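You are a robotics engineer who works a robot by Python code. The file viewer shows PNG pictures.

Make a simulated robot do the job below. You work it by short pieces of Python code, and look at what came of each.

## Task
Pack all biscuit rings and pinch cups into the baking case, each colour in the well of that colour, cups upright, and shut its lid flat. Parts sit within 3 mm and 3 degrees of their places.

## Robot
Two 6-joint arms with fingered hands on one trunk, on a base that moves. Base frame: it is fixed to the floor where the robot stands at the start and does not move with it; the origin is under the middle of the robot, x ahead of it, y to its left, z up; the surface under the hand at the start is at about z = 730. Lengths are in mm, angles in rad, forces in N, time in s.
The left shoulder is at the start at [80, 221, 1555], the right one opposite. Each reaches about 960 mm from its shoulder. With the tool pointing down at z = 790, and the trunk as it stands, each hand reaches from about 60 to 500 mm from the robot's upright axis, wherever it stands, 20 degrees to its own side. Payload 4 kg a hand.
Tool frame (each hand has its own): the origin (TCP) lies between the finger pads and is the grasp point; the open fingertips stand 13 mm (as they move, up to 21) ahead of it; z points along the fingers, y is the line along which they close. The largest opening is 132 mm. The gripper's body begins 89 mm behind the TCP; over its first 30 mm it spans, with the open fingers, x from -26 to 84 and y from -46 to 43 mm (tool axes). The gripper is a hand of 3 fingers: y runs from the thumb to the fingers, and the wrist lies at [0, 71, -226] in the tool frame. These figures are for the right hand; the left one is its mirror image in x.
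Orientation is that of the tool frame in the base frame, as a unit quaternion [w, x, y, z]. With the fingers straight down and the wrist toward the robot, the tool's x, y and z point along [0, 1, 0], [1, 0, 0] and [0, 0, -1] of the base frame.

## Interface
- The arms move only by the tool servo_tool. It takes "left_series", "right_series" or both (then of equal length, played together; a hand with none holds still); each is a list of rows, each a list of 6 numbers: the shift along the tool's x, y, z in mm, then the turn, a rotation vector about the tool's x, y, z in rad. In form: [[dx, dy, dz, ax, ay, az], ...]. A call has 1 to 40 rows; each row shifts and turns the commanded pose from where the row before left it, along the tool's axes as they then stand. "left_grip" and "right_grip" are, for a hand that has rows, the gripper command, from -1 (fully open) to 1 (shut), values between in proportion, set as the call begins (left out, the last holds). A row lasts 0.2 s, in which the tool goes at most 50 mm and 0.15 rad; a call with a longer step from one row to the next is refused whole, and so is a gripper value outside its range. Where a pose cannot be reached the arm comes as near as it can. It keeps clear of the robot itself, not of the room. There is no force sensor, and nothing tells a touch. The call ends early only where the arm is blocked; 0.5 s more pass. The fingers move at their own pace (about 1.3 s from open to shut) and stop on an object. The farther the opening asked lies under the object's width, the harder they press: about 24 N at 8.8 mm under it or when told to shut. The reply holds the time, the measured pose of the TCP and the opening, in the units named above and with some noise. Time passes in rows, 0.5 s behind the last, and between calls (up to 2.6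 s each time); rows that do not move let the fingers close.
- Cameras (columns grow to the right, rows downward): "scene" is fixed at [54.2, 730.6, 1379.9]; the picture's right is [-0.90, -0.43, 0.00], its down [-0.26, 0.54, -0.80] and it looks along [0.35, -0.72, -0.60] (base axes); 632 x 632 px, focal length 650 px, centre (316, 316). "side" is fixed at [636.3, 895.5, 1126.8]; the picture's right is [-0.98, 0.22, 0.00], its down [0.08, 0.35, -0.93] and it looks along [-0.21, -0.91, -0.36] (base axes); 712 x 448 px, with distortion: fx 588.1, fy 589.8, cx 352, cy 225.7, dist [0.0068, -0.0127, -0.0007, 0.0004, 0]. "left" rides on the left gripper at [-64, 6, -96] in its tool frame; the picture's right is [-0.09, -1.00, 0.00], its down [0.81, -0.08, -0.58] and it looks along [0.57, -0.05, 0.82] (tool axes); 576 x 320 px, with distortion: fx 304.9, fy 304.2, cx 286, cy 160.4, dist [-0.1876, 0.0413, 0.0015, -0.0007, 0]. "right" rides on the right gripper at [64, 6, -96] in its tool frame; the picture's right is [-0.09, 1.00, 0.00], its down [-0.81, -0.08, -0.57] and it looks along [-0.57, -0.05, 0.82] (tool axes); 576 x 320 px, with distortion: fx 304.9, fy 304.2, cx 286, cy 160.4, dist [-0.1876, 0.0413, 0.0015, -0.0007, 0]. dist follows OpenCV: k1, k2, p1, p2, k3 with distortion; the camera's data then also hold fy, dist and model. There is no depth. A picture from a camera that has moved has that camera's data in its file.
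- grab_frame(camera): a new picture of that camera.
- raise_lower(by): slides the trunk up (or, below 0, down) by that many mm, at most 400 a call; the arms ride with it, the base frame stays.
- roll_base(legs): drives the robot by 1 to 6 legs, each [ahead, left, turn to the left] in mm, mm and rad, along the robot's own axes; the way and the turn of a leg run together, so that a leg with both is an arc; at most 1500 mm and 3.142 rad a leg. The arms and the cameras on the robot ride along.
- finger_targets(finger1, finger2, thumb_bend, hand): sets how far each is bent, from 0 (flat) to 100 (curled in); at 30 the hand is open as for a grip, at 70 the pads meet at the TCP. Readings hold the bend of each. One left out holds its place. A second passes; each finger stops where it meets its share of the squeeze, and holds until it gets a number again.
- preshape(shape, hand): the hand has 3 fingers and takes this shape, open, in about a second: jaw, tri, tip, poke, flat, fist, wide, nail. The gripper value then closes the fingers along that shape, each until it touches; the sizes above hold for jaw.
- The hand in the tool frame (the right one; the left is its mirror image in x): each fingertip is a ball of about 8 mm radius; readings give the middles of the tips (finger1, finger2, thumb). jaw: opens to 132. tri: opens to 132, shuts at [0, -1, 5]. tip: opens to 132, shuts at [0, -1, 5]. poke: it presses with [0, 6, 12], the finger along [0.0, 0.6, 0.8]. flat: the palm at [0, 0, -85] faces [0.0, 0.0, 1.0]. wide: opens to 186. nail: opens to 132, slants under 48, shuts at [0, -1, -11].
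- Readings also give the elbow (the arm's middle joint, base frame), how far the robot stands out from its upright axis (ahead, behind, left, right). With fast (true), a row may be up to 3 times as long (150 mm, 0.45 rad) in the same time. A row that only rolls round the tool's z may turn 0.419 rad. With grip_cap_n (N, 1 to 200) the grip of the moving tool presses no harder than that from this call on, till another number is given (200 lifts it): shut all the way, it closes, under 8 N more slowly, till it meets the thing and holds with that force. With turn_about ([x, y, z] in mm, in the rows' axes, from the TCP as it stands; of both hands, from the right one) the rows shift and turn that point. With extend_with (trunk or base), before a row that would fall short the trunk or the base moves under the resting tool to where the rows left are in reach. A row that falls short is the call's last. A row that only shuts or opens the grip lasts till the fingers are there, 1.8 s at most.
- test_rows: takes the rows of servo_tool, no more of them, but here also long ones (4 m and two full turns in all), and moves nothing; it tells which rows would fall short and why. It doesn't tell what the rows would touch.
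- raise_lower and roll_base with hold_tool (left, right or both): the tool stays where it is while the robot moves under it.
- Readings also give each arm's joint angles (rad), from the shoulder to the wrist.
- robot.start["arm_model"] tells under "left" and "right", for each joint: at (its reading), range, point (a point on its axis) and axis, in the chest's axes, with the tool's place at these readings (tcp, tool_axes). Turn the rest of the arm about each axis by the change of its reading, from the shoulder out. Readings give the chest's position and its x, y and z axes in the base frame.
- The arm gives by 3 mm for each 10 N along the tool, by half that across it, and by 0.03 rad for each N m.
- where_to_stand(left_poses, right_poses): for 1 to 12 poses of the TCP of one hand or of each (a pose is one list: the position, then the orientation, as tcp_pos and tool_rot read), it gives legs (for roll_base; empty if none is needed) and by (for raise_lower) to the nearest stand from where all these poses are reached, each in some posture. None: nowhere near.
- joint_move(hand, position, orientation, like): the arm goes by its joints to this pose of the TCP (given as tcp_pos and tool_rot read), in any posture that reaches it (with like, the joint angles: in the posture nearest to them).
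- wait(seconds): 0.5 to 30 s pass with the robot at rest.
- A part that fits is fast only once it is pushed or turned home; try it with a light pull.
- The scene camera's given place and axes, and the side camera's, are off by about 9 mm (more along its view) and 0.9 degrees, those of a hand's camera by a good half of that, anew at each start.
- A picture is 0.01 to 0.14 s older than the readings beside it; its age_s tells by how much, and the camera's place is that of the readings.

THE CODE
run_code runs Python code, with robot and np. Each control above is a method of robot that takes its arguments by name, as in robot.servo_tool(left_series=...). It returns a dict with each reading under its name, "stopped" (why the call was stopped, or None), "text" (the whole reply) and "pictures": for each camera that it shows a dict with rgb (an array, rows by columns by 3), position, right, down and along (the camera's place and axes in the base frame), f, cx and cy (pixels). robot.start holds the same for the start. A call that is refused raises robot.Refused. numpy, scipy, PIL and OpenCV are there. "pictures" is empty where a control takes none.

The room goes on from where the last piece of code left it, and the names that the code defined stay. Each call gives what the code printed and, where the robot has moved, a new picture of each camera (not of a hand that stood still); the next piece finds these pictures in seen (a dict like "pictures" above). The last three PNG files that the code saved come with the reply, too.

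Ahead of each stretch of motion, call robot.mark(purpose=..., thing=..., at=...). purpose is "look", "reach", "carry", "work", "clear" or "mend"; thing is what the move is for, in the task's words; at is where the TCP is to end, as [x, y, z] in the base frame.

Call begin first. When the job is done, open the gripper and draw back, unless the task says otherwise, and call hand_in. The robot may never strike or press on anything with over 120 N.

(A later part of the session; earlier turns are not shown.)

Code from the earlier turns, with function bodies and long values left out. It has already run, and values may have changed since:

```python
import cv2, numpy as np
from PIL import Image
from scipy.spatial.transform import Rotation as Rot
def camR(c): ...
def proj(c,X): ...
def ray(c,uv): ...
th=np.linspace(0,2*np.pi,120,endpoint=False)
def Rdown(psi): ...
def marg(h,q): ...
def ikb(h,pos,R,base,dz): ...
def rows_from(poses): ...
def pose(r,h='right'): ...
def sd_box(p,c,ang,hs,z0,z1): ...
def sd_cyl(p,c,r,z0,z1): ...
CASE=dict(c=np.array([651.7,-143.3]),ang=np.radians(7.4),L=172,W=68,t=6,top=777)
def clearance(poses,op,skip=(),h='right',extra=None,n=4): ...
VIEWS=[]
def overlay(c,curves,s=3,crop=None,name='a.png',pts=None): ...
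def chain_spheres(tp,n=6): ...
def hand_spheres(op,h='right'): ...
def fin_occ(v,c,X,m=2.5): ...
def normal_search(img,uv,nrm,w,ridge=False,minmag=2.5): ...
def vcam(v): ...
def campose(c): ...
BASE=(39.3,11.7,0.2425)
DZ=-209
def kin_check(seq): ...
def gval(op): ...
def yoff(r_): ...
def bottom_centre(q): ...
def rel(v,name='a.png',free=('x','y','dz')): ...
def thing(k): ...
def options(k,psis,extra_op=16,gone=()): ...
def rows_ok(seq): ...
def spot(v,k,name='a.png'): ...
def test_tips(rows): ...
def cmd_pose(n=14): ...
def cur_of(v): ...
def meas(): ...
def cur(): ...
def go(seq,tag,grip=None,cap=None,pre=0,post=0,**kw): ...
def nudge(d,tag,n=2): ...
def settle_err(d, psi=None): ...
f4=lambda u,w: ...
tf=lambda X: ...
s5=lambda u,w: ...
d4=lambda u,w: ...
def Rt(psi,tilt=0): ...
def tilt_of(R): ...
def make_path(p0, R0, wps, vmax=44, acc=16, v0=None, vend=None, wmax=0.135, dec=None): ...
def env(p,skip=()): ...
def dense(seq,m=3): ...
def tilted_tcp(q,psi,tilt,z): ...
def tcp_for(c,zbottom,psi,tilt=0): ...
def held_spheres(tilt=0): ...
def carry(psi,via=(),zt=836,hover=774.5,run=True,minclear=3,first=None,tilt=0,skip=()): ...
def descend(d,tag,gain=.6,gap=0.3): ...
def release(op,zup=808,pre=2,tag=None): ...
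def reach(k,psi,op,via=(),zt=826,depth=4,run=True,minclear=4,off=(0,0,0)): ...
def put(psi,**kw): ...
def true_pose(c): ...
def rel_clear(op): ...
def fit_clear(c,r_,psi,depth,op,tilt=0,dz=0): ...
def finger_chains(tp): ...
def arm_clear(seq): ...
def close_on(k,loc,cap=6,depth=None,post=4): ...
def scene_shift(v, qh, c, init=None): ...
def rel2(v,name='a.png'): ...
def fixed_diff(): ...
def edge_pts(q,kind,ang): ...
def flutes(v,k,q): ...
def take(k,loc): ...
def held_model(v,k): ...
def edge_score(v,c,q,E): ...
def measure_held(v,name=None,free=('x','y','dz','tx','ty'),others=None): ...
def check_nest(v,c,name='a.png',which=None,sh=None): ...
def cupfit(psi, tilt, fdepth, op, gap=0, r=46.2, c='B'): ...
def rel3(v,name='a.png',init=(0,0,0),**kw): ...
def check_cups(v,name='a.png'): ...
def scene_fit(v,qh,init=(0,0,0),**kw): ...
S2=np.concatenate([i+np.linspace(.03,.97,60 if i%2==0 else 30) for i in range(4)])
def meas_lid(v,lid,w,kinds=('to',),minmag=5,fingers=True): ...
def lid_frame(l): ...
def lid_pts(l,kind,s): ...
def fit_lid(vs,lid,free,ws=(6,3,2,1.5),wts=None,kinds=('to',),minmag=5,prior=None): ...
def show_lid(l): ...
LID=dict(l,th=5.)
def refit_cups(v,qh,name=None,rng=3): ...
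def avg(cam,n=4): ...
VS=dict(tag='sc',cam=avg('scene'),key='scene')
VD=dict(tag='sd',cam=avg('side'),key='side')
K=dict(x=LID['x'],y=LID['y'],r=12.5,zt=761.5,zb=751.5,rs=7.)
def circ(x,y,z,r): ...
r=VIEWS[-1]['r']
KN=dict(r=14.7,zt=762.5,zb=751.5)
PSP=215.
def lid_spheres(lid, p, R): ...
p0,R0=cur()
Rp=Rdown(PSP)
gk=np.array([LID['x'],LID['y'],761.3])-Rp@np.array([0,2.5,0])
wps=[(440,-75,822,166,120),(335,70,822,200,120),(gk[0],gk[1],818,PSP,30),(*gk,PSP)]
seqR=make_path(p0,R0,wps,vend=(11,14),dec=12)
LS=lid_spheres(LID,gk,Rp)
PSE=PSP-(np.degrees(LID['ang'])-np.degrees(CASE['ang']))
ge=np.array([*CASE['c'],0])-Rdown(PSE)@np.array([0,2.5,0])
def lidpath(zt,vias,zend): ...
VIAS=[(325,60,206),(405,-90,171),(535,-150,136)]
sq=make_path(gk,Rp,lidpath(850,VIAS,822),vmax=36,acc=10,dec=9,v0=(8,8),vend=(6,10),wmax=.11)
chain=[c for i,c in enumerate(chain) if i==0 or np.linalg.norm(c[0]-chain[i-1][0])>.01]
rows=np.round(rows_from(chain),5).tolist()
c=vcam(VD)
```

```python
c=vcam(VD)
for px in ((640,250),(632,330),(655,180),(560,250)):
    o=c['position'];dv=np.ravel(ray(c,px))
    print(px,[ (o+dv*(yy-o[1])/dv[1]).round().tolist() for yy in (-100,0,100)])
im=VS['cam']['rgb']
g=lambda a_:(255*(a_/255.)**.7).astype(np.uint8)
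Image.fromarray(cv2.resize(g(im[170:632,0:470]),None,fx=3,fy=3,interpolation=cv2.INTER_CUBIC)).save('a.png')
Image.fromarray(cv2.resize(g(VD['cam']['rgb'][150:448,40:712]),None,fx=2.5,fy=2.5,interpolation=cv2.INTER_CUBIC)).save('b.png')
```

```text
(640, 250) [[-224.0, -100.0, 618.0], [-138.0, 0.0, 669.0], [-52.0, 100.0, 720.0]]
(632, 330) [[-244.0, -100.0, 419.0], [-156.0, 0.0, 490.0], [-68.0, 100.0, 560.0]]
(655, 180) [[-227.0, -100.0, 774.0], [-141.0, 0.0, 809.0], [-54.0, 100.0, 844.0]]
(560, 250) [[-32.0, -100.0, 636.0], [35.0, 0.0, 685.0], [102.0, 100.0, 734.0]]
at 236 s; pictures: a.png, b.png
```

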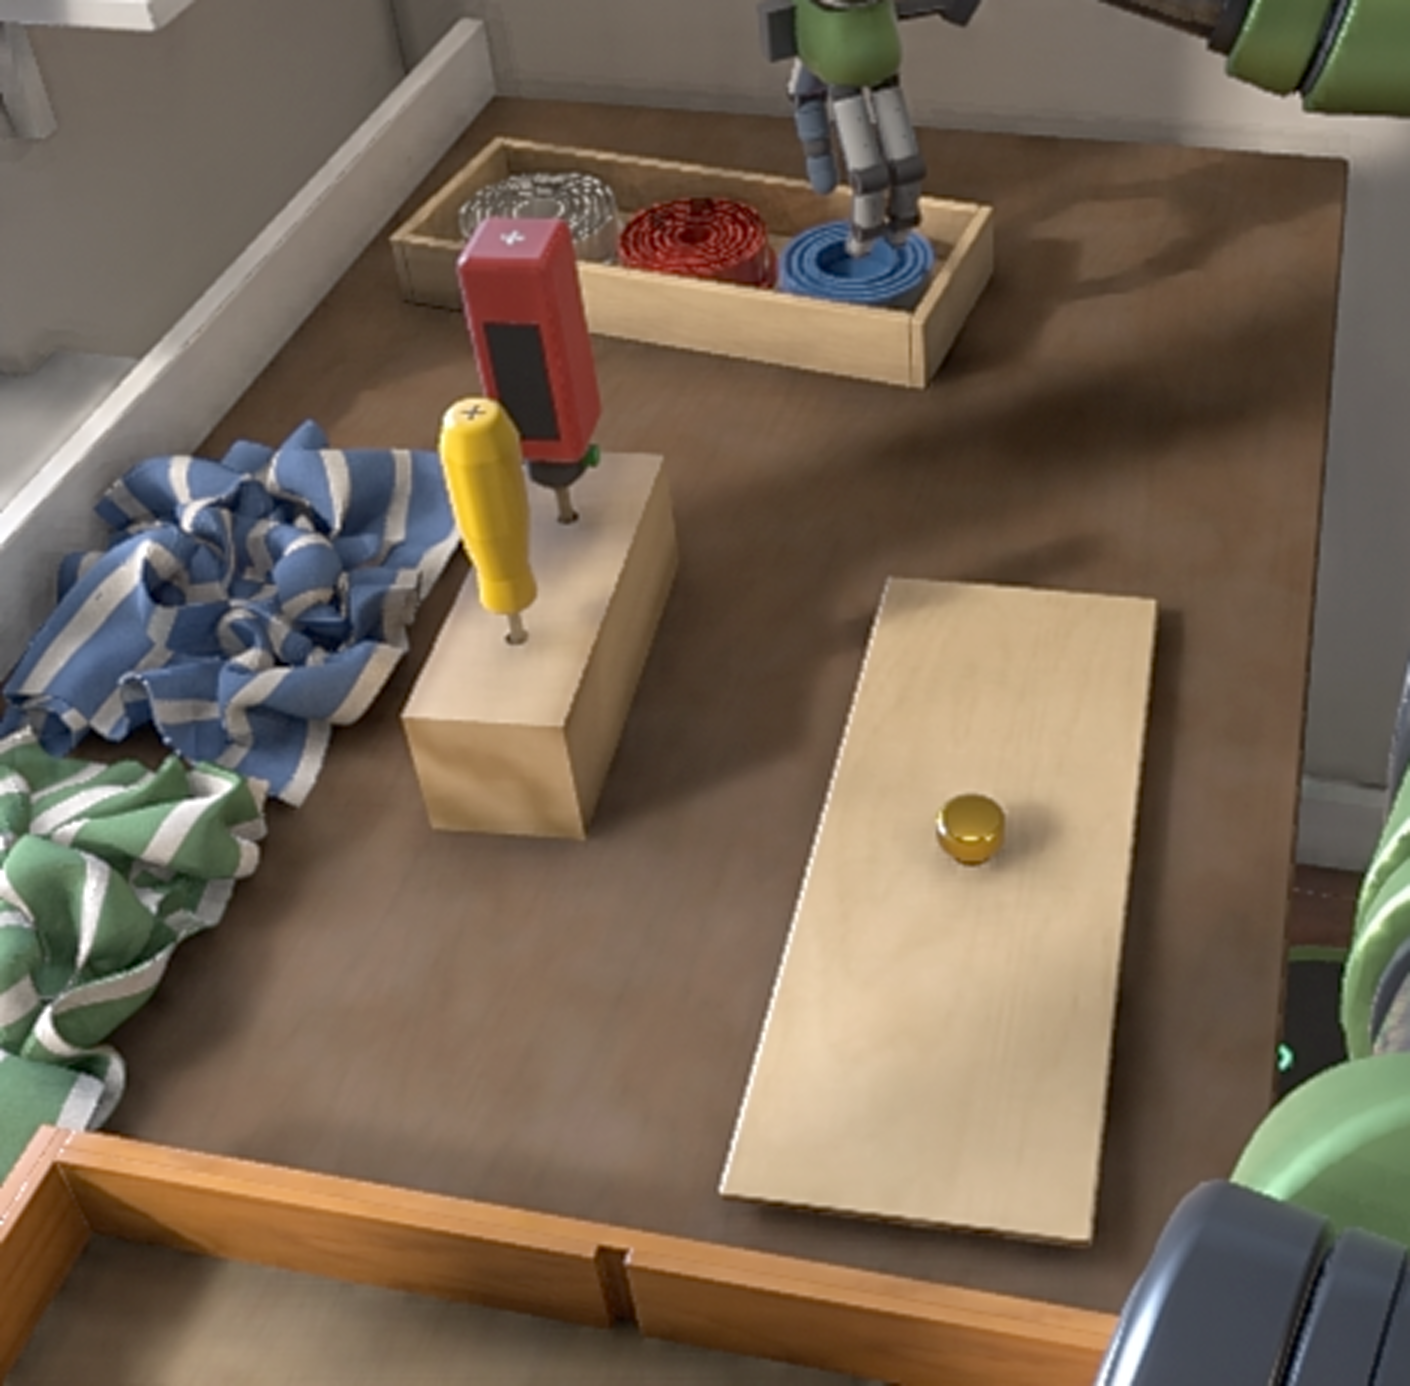

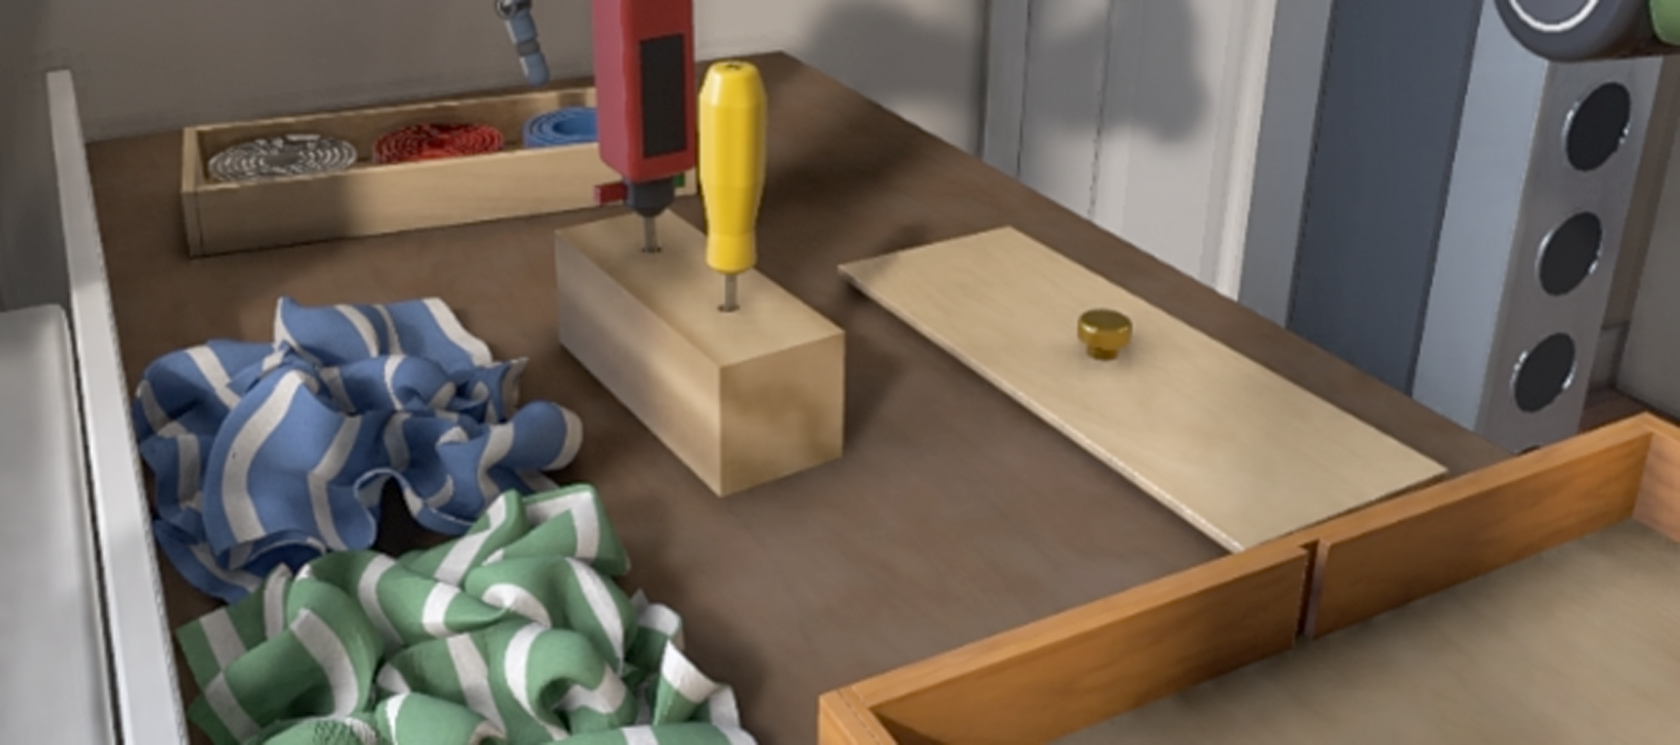

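```python
xs=np.arange(150,920,1.0); ys=np.arange(480,-430,-1.0)
XX,YY=np.meshgrid(xs,ys); P=np.c_[XX.ravel(),YY.ravel(),np.full(XX.size,736.)]
best=np.full(len(P),1e9); out=np.zeros((len(P),3),np.uint8); src=np.full(len(P),-1)
def blocked(o,X):
    # line of sight through case, block
    bad=np.zeros(len(X),bool)
    for z in (745,755,765,776,788,800):
        t=(z-X[:,2])/(o[2]-X[:,2]);Q=X+(o-X)*t[:,None]
        if z<=776: bad|=sd_box(Q,CASE['c'],CASE['ang'],np.array([173,68]),700,900)<0
        bad|=sd_box(Q,np.array([524.5,196]),np.radians(19.5),np.array([36,95]),700,900)<0
    return bad
use=[(i,vv) for i,vv in enumerate(VIEWS) if vv.get('key')=='right' and 'right_tcp_pos' in vv['r'] and vv['tag'].split()[0] in ('high','low','at','left','pre','hover')]+[(-2,VS),(-3,VD)]
for i,vv in use:
    c=vcam(vv);o=np.array(c['position']);qq=(P-o)@camR(c).T;ok=(qq[:,2]>20)&(np.hypot(qq[:,0],qq[:,1])<1.25*qq[:,2])
    idx=np.where(ok)[0];uv=proj(c,P[idx]);H,W=c['rgb'].shape[:2]
    k=(uv[:,0]>1)&(uv[:,0]<W-2)&(uv[:,1]>1)&(uv[:,1]<H-2);idx=idx[k];uv=uv[k]
    if vv['key']=='right':
        k=~(((uv[:,0]<235)&(uv[:,1]>115)&(uv[:,0]>25)&(uv[:,1]>330-uv[:,0]*1.35)&(uv[:,1]<470-uv[:,0]*.9))|((uv[:,0]>345)&(uv[:,1]>70)))
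        if vv['tag'].split()[0]=='hover': k&=~((uv[:,0]>165)&(uv[:,0]<420)&(uv[:,1]<235))
        idx=idx[k];uv=uv[k]
    k=~blocked(o,P[idx]);idx=idx[k];uv=uv[k]
    dist=np.linalg.norm(P[idx]-o,axis=1);cost=dist**2/(o[2]-736)/c.get('f',300)*(1 if i<0 else 3)
    if i<0: cost*=0.5
    k=cost<best[idx];idx=idx[k];uv=uv[k].round().astype(int)
    best[idx]=cost[k];out[idx]=c['rgb'][uv[:,1],uv[:,0]];src[idx]=i
M=g(out.reshape(len(ys),len(xs),3)).copy();M[(best>1e8).reshape(M.shape[:2])]=(255,0,255)
Image.fromarray(cv2.resize(M,None,fx=1.5,fy=1.5)).save('a.png')
```

```text
at 236 s; pictures: a.png
```

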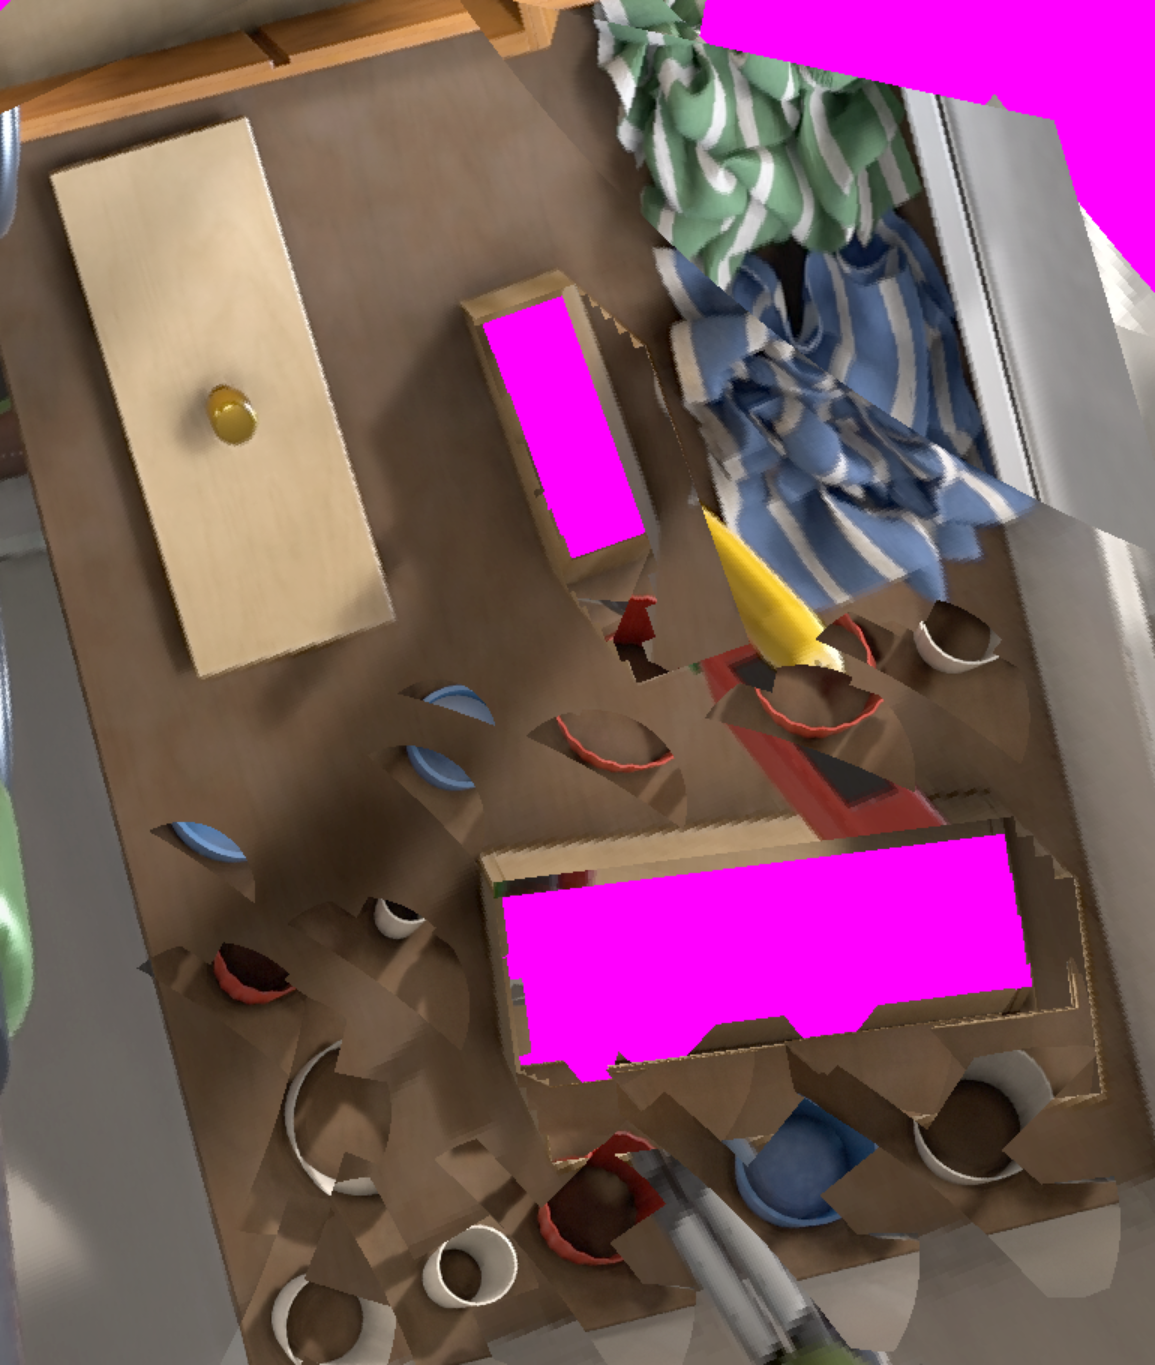

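```python
robot.mark(purpose='reach',thing='lid of the baking case',at=gk.round().tolist())
v=go(seqR,'at lid',grip=gval(54))
l1,ms,e=fit_lid([v],LID,('x','y','z','ang'),ws=(6,3,2,1.5))
print(show_lid(l1),e,sum(len(m['uv']) for m in ms))
overlay(vcam(v),[lid_pts(l1,'to',S2),circ(l1['x'],l1['y'],l1['z']+20.9,KN['r']),circ(l1['x'],l1['y'],l1['z']+9.9,KN['r'])],s=3,name='a.png',pts=np.vstack([m['uv'] for m in ms]))
p,R=campose(v['cam']);print('knob head centre in tool',(R.T@(np.array([l1['x'],l1['y'],l1['z']+15.4])-p)).round(1))
```

```text
[at lid] rows 16 cmd [297.8 221.3 761.3] cam-cmd [-1.   0.4 -1.3] read-cmd [-0.1  0.8 -0.7] rot [-3.1  2.5 -5.6] open 54.9 base [39.4, 11.8, 0.243] chest 1344.8 t 239.3
{'x': 295.28, 'y': 218.11, 'z': 742.07, 'ang': 106.44, 'L': 173.11, 'W': 67.43, 'th': 5.0} 0.050245014796889684 66
knob head centre in tool [2.1 3.3 2.5]
at 239 s; pictures: scene, right, side, a.png
```

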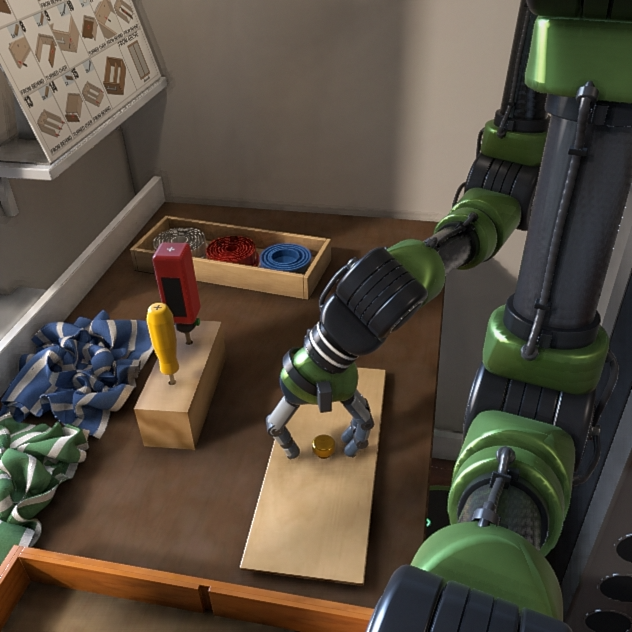

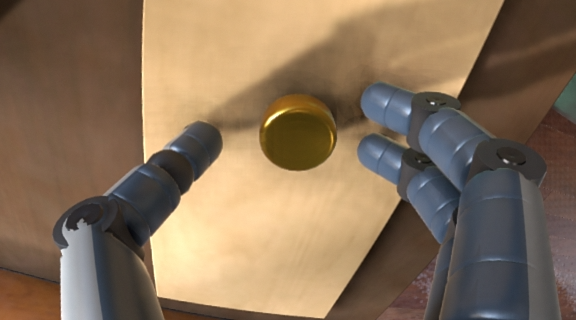

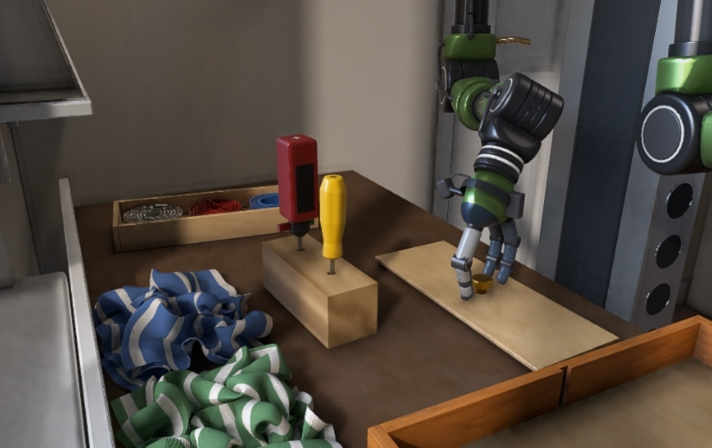

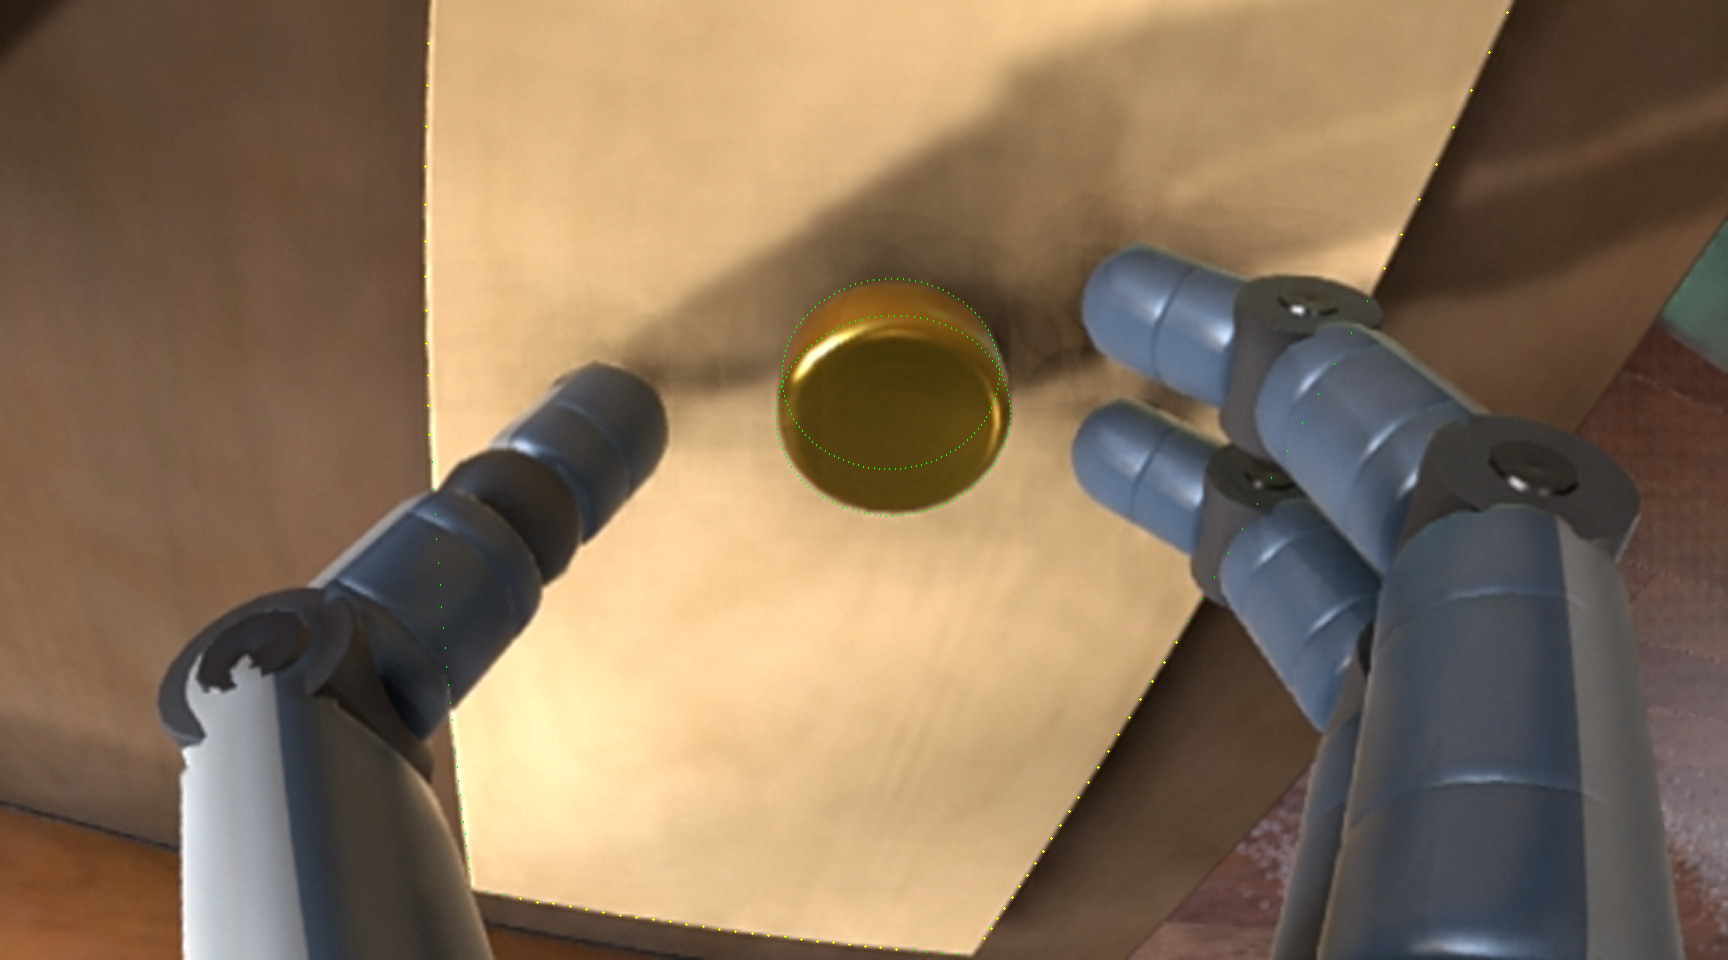

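```python
p,R=cur()
v=go([(p,R),(p+R@np.array([1.7,0.9,-0.2]),R)],'grip lid',grip=1,cap=18,post=3)
print(v['r']['right_fingertips'])
def lid_in_hand(v,init,name='a.png',free=('x','y','z','ang','rx','ry'),ws=(6,3,2,1.5)):
    l,ms,e=fit_lid([v],init,free,ws=ws)
    p,R=campose(v['cam']);Fl=lid_frame(l)
    loc=R.T@(np.array([l['x'],l['y'],l['z']])-p);Rl=R.T@Fl
    print('lid',show_lid(l),'fit',round(e,2),'n',sum(len(m['uv']) for m in ms),'| in tool',loc.round(1))
    if name:
        cc=lambda dz:np.c_[KN['r']*np.cos(th),KN['r']*np.sin(th),np.full(len(th),dz)]@Fl.T+[l['x'],l['y'],l['z']]
        overlay(vcam(v),[lid_pts(l,'to',S2),cc(20.9),cc(9.9)],s=3,name=name,pts=np.vstack([m['uv'] for m in ms]))
    return l,loc,Rl
l2,loc,Rl=lid_in_hand(v,l1,free=('x','y','z','ang'))
l3,_,_=lid_in_hand(v,l2,name=None)
```

```text
[grip lid] rows 4 cmd [298.  219.4 761.5] cam-cmd [-1.6  0.3 -0.4] read-cmd [-0.4  0.2  0.6] rot [-2.1  2.2 -5.8] open 20.9 base [39.4, 11.8, 0.243] chest 1344.8 t 240.6
[[12.2, 20.2, 4.6], [-12.0, 18.6, 6.2], [0.1, -20.5, 5.3]]
lid {'x': 295.4, 'y': 218.04, 'z': 741.97, 'ang': 106.41, 'L': 173.11, 'W': 67.43, 'th': 5.0} fit 0.06 n 64 | in tool [ 0.7  1.7 19.1]
lid {'x': 295.71, 'y': 216.91, 'z': 741.98, 'ang': 106.29, 'L': 173.11, 'W': 67.43, 'th': 5.0, 'rx': 0.2, 'ry': 0.01} fit 0.05 n 62 | in tool [ 1.8  2.1 19.1]
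at 241 s; pictures: scene, right, side, a.png
```

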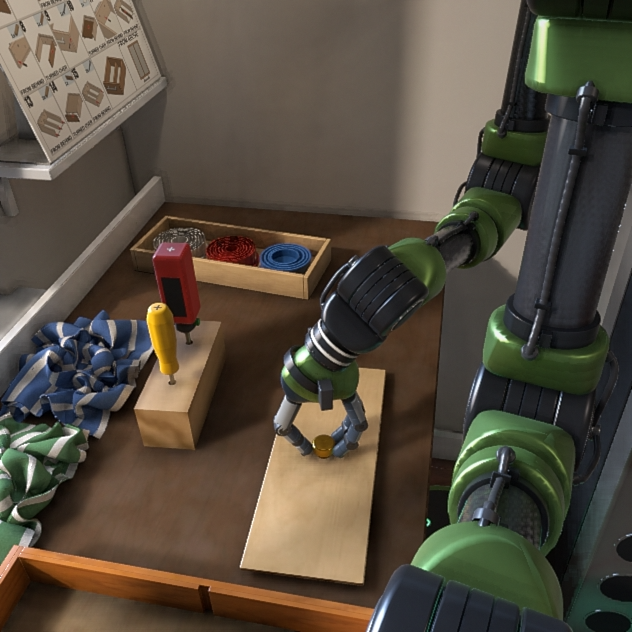

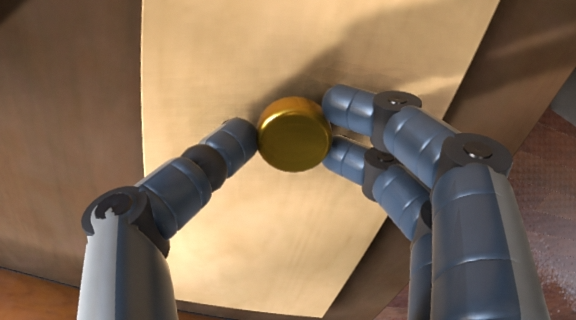

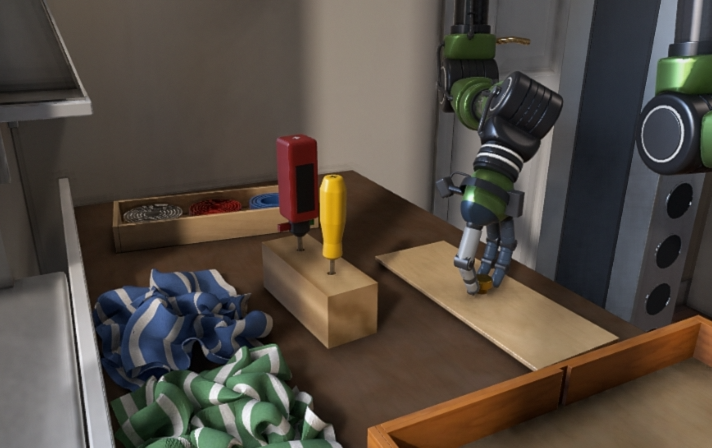

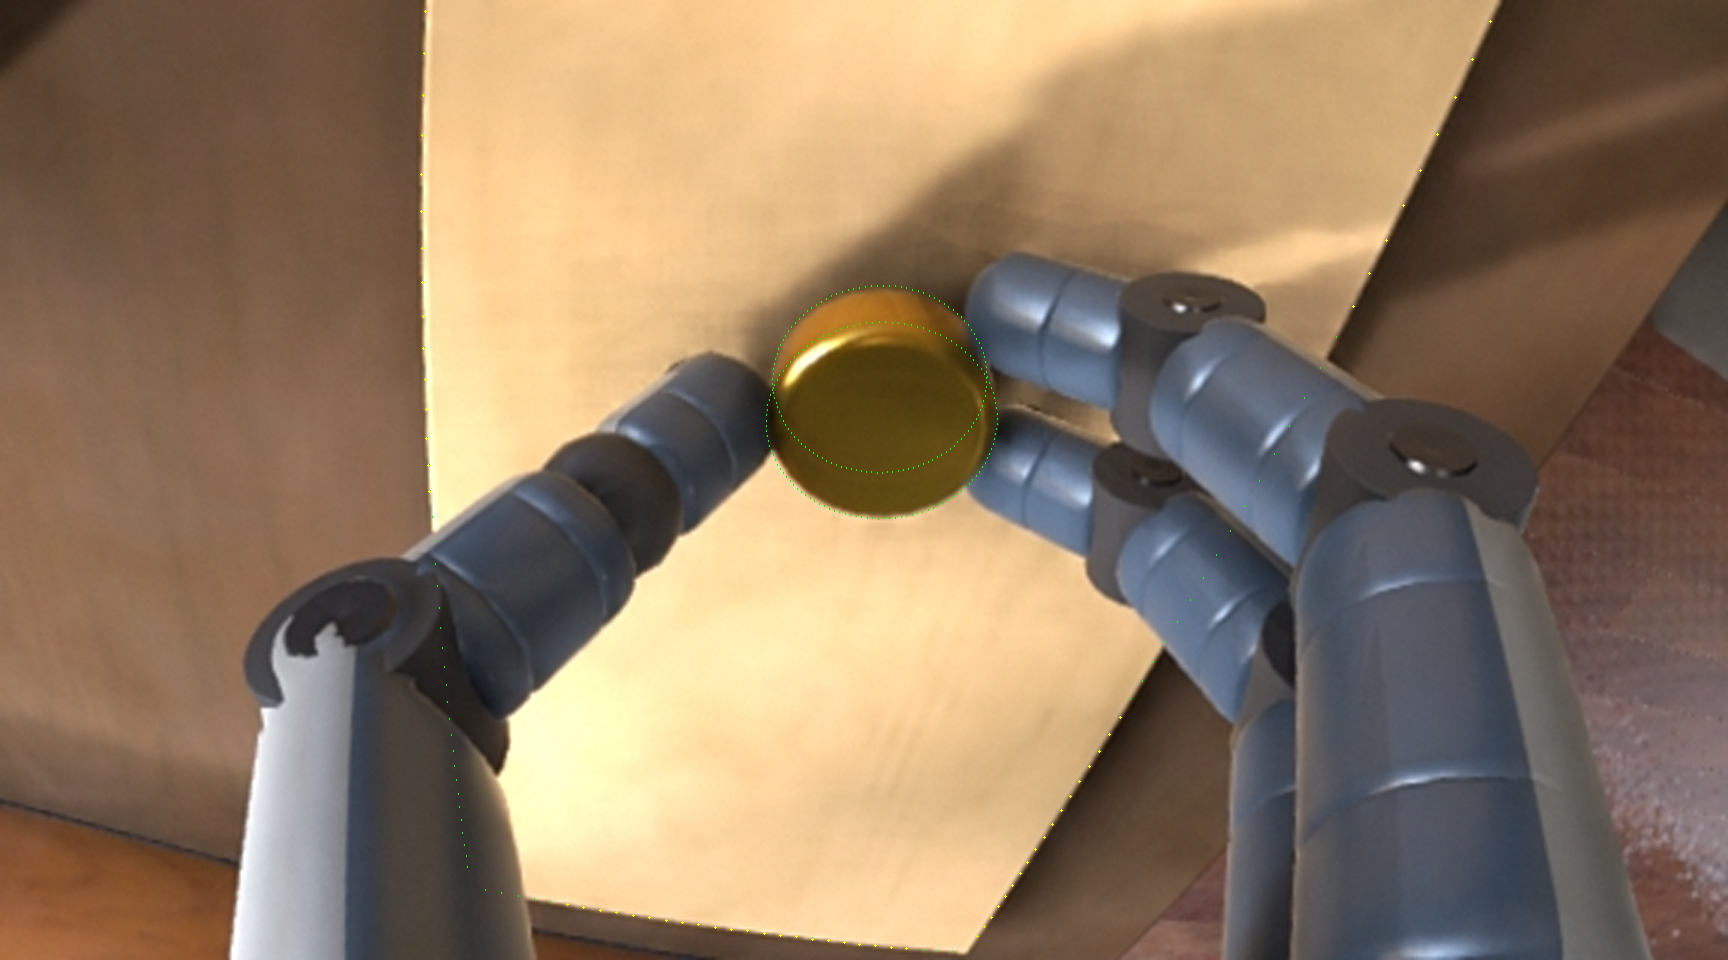

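```python
LOC0,RL0=loc.copy(),Rl.copy()
p,R=cur()
robot.mark(purpose='carry',thing='lid of the baking case',at=[653,-144,800])
seq=make_path(p,R,[(p[0],p[1],806,PSP)],vmax=20,acc=8,dec=12,v0=(6,6))
v=go(seq,'lift lid')
def lid_guess(v,loc,Rl):
    p,R=campose(v['cam']);c=p+R@loc;F=R@Rl
    ang=np.arctan2(F[1,0],F[0,0]);E=Rot.from_matrix(F@Rot.from_rotvec([0,0,-ang]).as_matrix()).as_rotvec()
    return dict(LID,x=c[0],y=c[1],z=c[2],ang=ang,rx=E[0],ry=E[1])
l,loc,Rl=lid_in_hand(v,lid_guess(v,LOC0,RL0),ws=(10,5,3,2,1.5))
VS1=dict(tag='sc',cam=avg('scene'),key='scene'); VD1=dict(tag='sd',cam=avg('side'),key='side')
overlay(vcam(VD1),[lid_pts(l,'to',S2)],s=6,crop=(365,195,635,345),name='b.png')
```

```text
[lift lid] rows 5 cmd [298.  219.4 806. ] cam-cmd [-1.6  0.5 -0.8] read-cmd [0.4 2.1 0.7] rot [-2.3  2.4 -6. ] open 21.1 base [39.5, 11.8, 0.241] chest 1344.8 t 242.1
lid {'x': 295.59, 'y': 217.74, 'z': 785.62, 'ang': 105.06, 'L': 173.11, 'W': 67.43, 'th': 5.0, 'rx': 1.15, 'ry': -1.93} fit 0.05 n 67 | in tool [ 1.3  1.8 19.5]
at 242 s; pictures: scene, right, side, a.png, b.png
```

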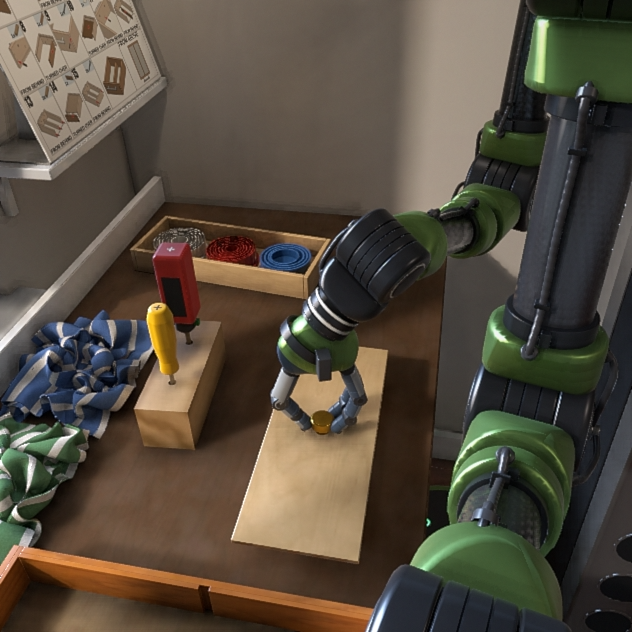

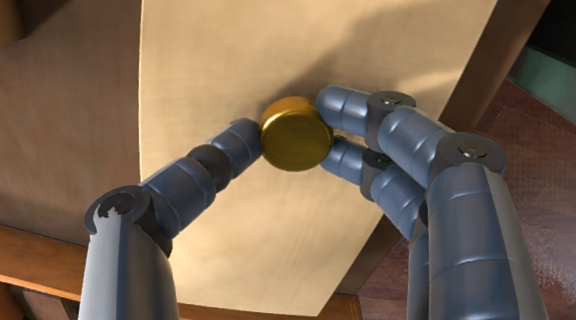

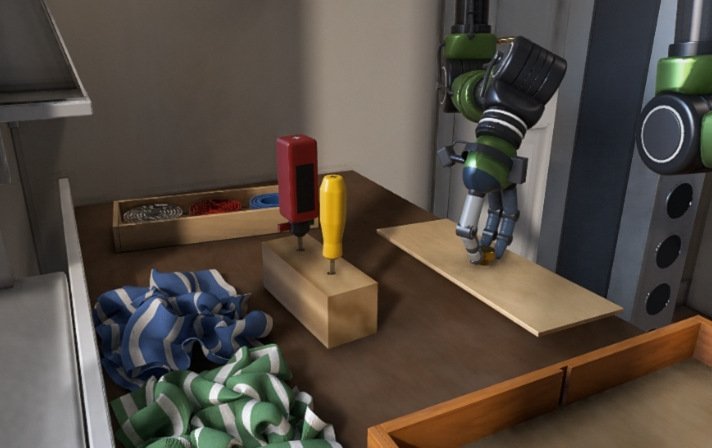

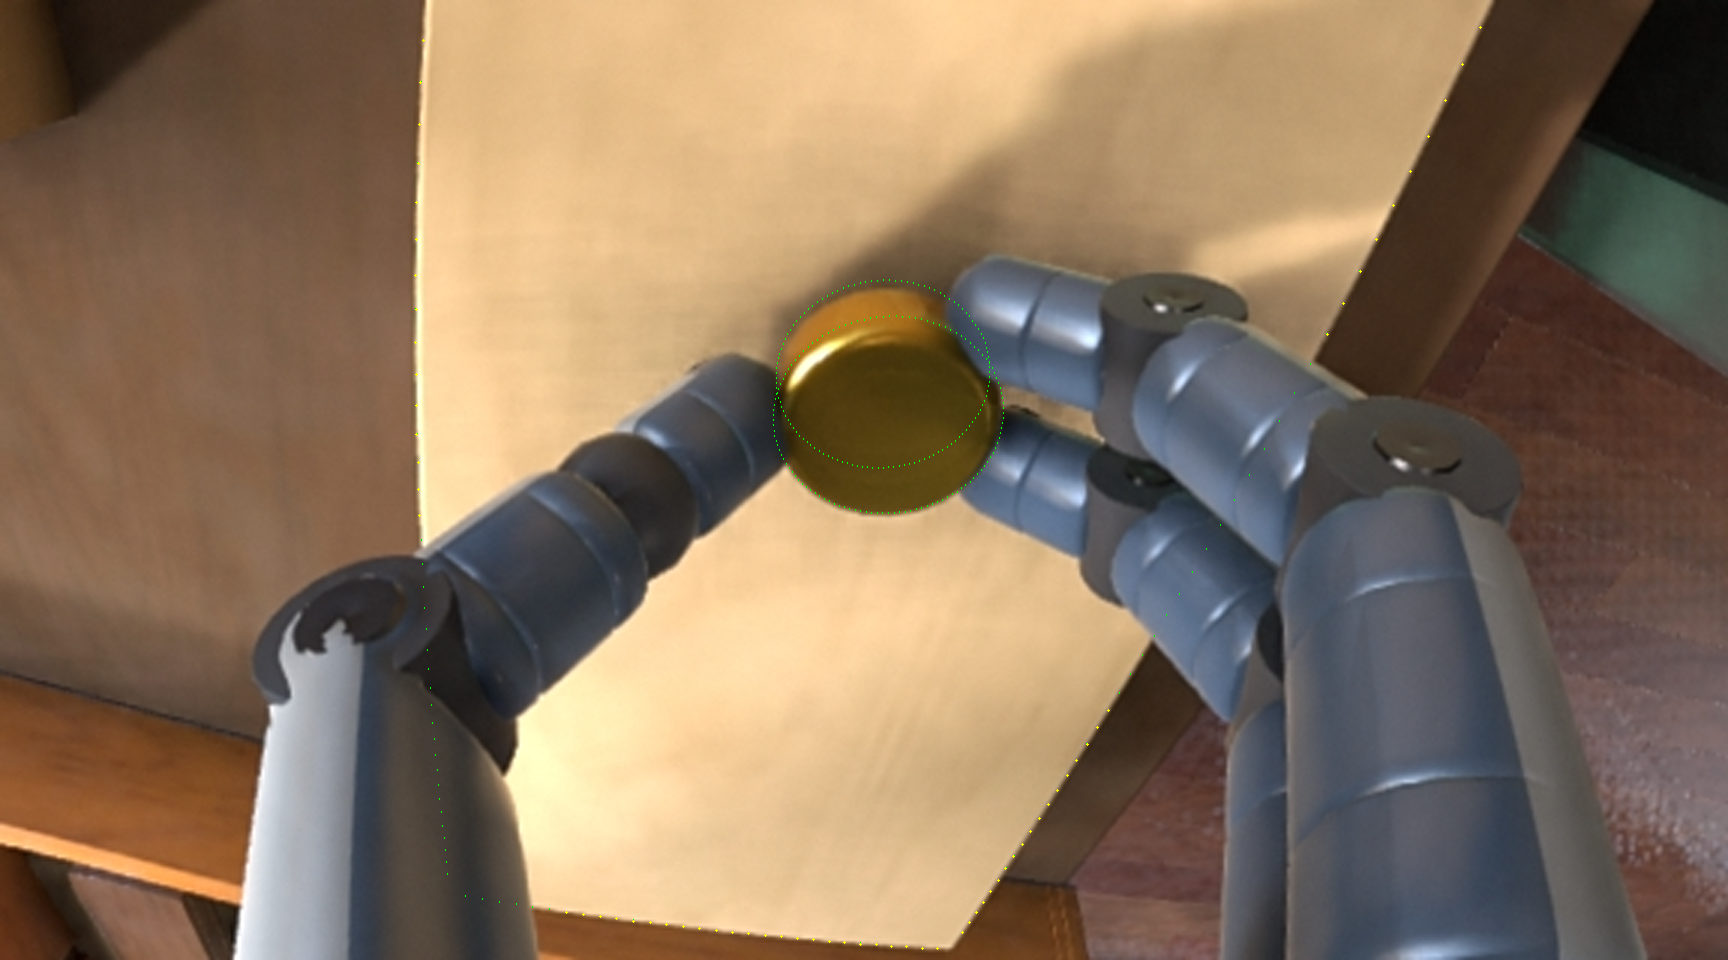

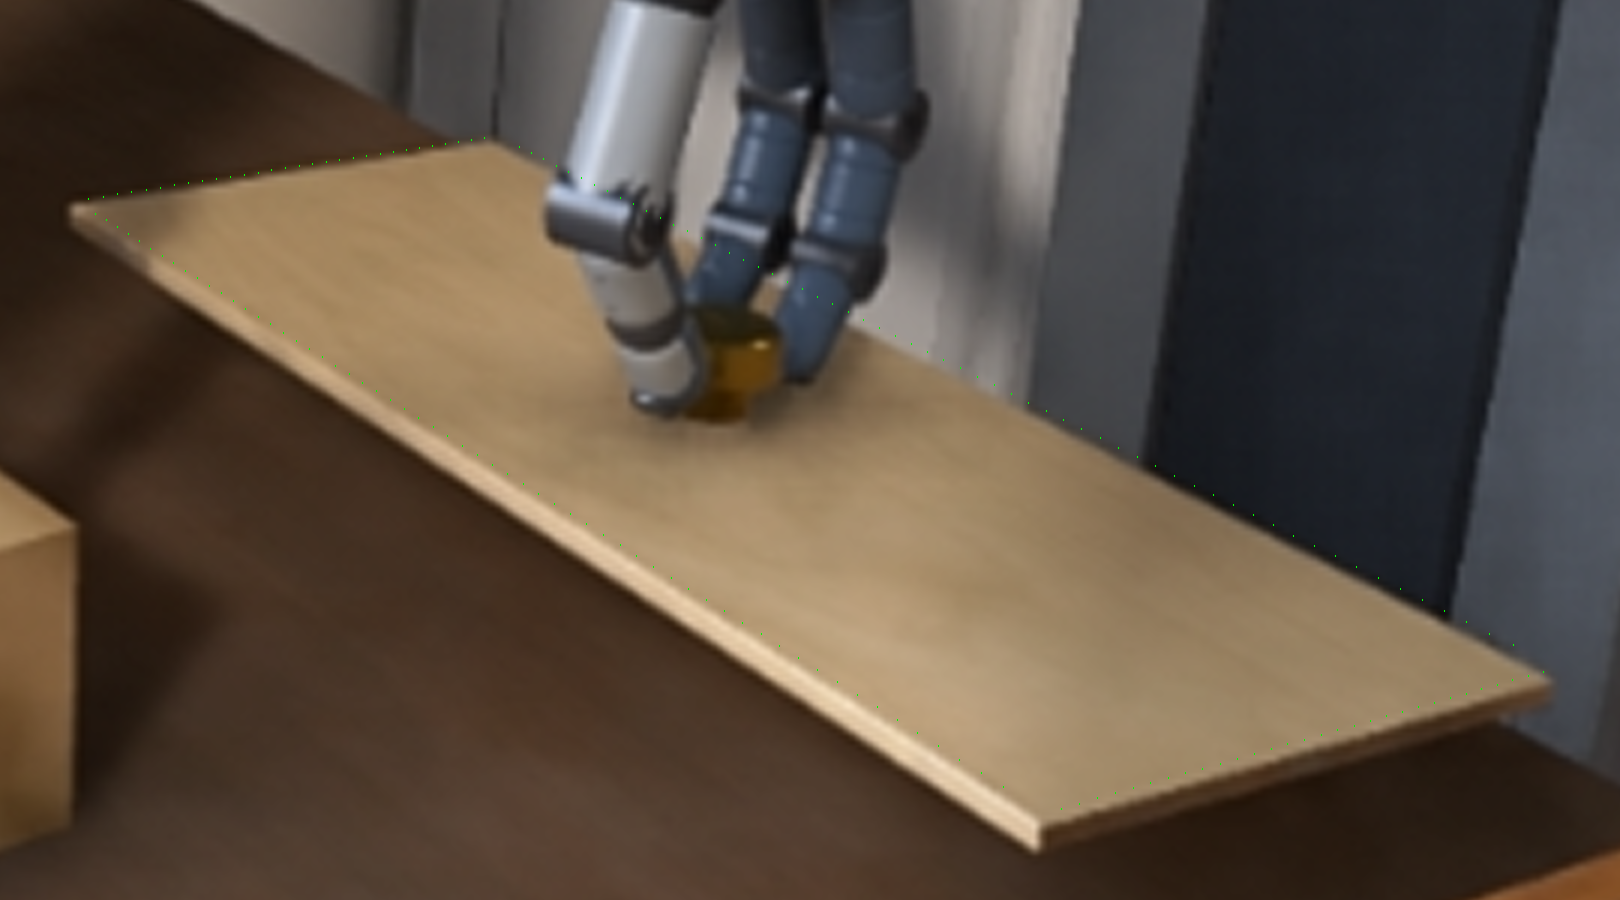

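```python
S2=np.concatenate([i+np.linspace(.02,.98,120 if i%2==0 else 50) for i in range(4)])
def hand_occ(v,c,X,margin=4):
    # hand + forearm in front of points, for the fixed cameras
    p,R=pose(v['r']);hs=np.vstack([chain_spheres(v['r']['right_fingertips']),hand_spheres(22)[-6:]]);cen=p+hs[:,:3]@R.T
    o=np.array(c['position']);dv=X-o;L_=np.linalg.norm(dv,axis=1);dv=dv/L_[:,None]
    t=(cen-o)@dv.T;dist=np.sqrt(np.maximum(((cen-o)**2).sum(1)[:,None]-t**2,0))
    return ((dist<hs[:,3:4]+margin)&(t<L_[None])).any(0)
def tool_occ(c,X):
    o=np.array(c['position']);bad=np.zeros(len(X),bool)
    for s in np.linspace(0,.6,150):
        Q=X+(o-X)*s
        bad|=(sd_cyl(Q,np.array([539,156]),29,800,962)<0)|(sd_cyl(Q,np.array([509,237]),19,800,930)<0)|(sd_box(Q,np.array([524.5,196]),np.radians(19.5),np.array([38,97]),730,803)<0)
    return bad
def meas_lid(v,lid,w,kinds=('to',),minmag=5):
    c=vcam(v);o=np.array(c['position']);img=v['cam']['rgb'].astype(np.float32);H,W=img.shape[:2];out=[]
    F=lid_frame(lid);nr=np.array([[0,1,0],[-1,0,0],[0,-1,0],[1,0,0]])@F.T
    for kind in kinds:
        X=lid_pts(lid,kind if kind!='tb' else 'to',S2);qq=(X-o)@camR(c).T;ok=(qq[:,2]>20)&(np.hypot(qq[:,0],qq[:,1])<1.15*qq[:,2])
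        facing=((o-X)*nr[np.floor(S2).astype(int)]).sum(1)>0
        if kind=='lo': ok&=facing
        if kind=='tb': ok&=~facing
        uv=proj(c,X);ok&=(uv[:,0]>3)&(uv[:,0]<W-4)&(uv[:,1]>3)&(uv[:,1]<H-4)
        if v['key']=='right': ok&=~fin_occ(v,c,X)
        else:
            if 'r' in v: ok&=~hand_occ(v,c,X)
            ok&=~tool_occ(c,X)
        if not ok.any(): continue
        k2=kind if kind!='tb' else 'to'
        tg=proj(c,lid_pts(lid,k2,S2+.002))-uv;tg/=np.linalg.norm(tg,axis=1)[:,None];nrm=np.c_[tg[:,1],-tg[:,0]]
        off,good,mag=normal_search(img,uv[ok],nrm[ok],w,minmag=minmag)
        if good.any(): out.append(dict(kind=k2,s=S2[ok][good],uv=(uv[ok]+nrm[ok]*off[:,None])[good],n=nrm[ok][good],c=c))
    return out
VS1['r']=v['r'];VD1['r']=v['r']
for vs_,nm in (([VS1,VD1],'fixed'),([VS1],'scene')):
    lf,ms,e=fit_lid(vs_,l,('x','y','z','ang','rx','ry','th'),ws=(2.5,1.8,1.3,1.1),kinds=('tb','lo'))
    print(nm,show_lid(lf),round(e,2),sum(len(m['uv']) for m in ms))
    if nm=='fixed':
        lfix=lf
        overlay(vcam(VD1),[lid_pts(lf,'to',S2)],s=6,crop=(365,195,635,345),name='b.png',pts=np.vstack([m['uv'] for m in ms if m['vi']==1]))
# the same edges on the table, for the camera's own offset
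for vs_ in ([VS,VD],):
    lf0,ms,e=fit_lid(vs_,LID,('x','y','z','ang','rx','ry','th','L','W'),ws=(2.5,1.8,1.3,1.1),kinds=('tb','lo'));print('on table',show_lid(lf0),round(e,2))
v3=dict(v,cam=avg('right'))
l4,loc4,Rl4=lid_in_hand(v3,l,ws=(4,2,1.5))
Image.fromarray(cv2.resize(g(VD1['cam']['rgb'][290:345,500:630]),None,fx=12,fy=12,interpolation=cv2.INTER_CUBIC)).save('c.png')
```

```text
fixed {'x': 298.21, 'y': 217.61, 'z': 784.65, 'ang': 104.97, 'L': 173.11, 'W': 67.43, 'th': 5.18, 'rx': 1.31, 'ry': -2.05} 0.14 498
scene {'x': 293.96, 'y': 229.31, 'z': 791.71, 'ang': 105.09, 'L': 173.11, 'W': 67.43, 'th': -9.58, 'rx': 0.51, 'ry': -2.07} 0.07 253
on table {'x': 296.82, 'y': 218.16, 'z': 741.04, 'ang': 106.46, 'L': 171.9, 'W': 67.97, 'th': 4.82, 'rx': 0.01, 'ry': -0.23} 0.05
lid {'x': 295.56, 'y': 217.78, 'z': 785.63, 'ang': 105.06, 'L': 173.11, 'W': 67.43, 'th': 5.0, 'rx': 1.15, 'ry': -1.96} fit 0.04 n 125 | in tool [ 1.3  1.8 19.5]
at 242 s; pictures: b.png, a.png, c.png
```

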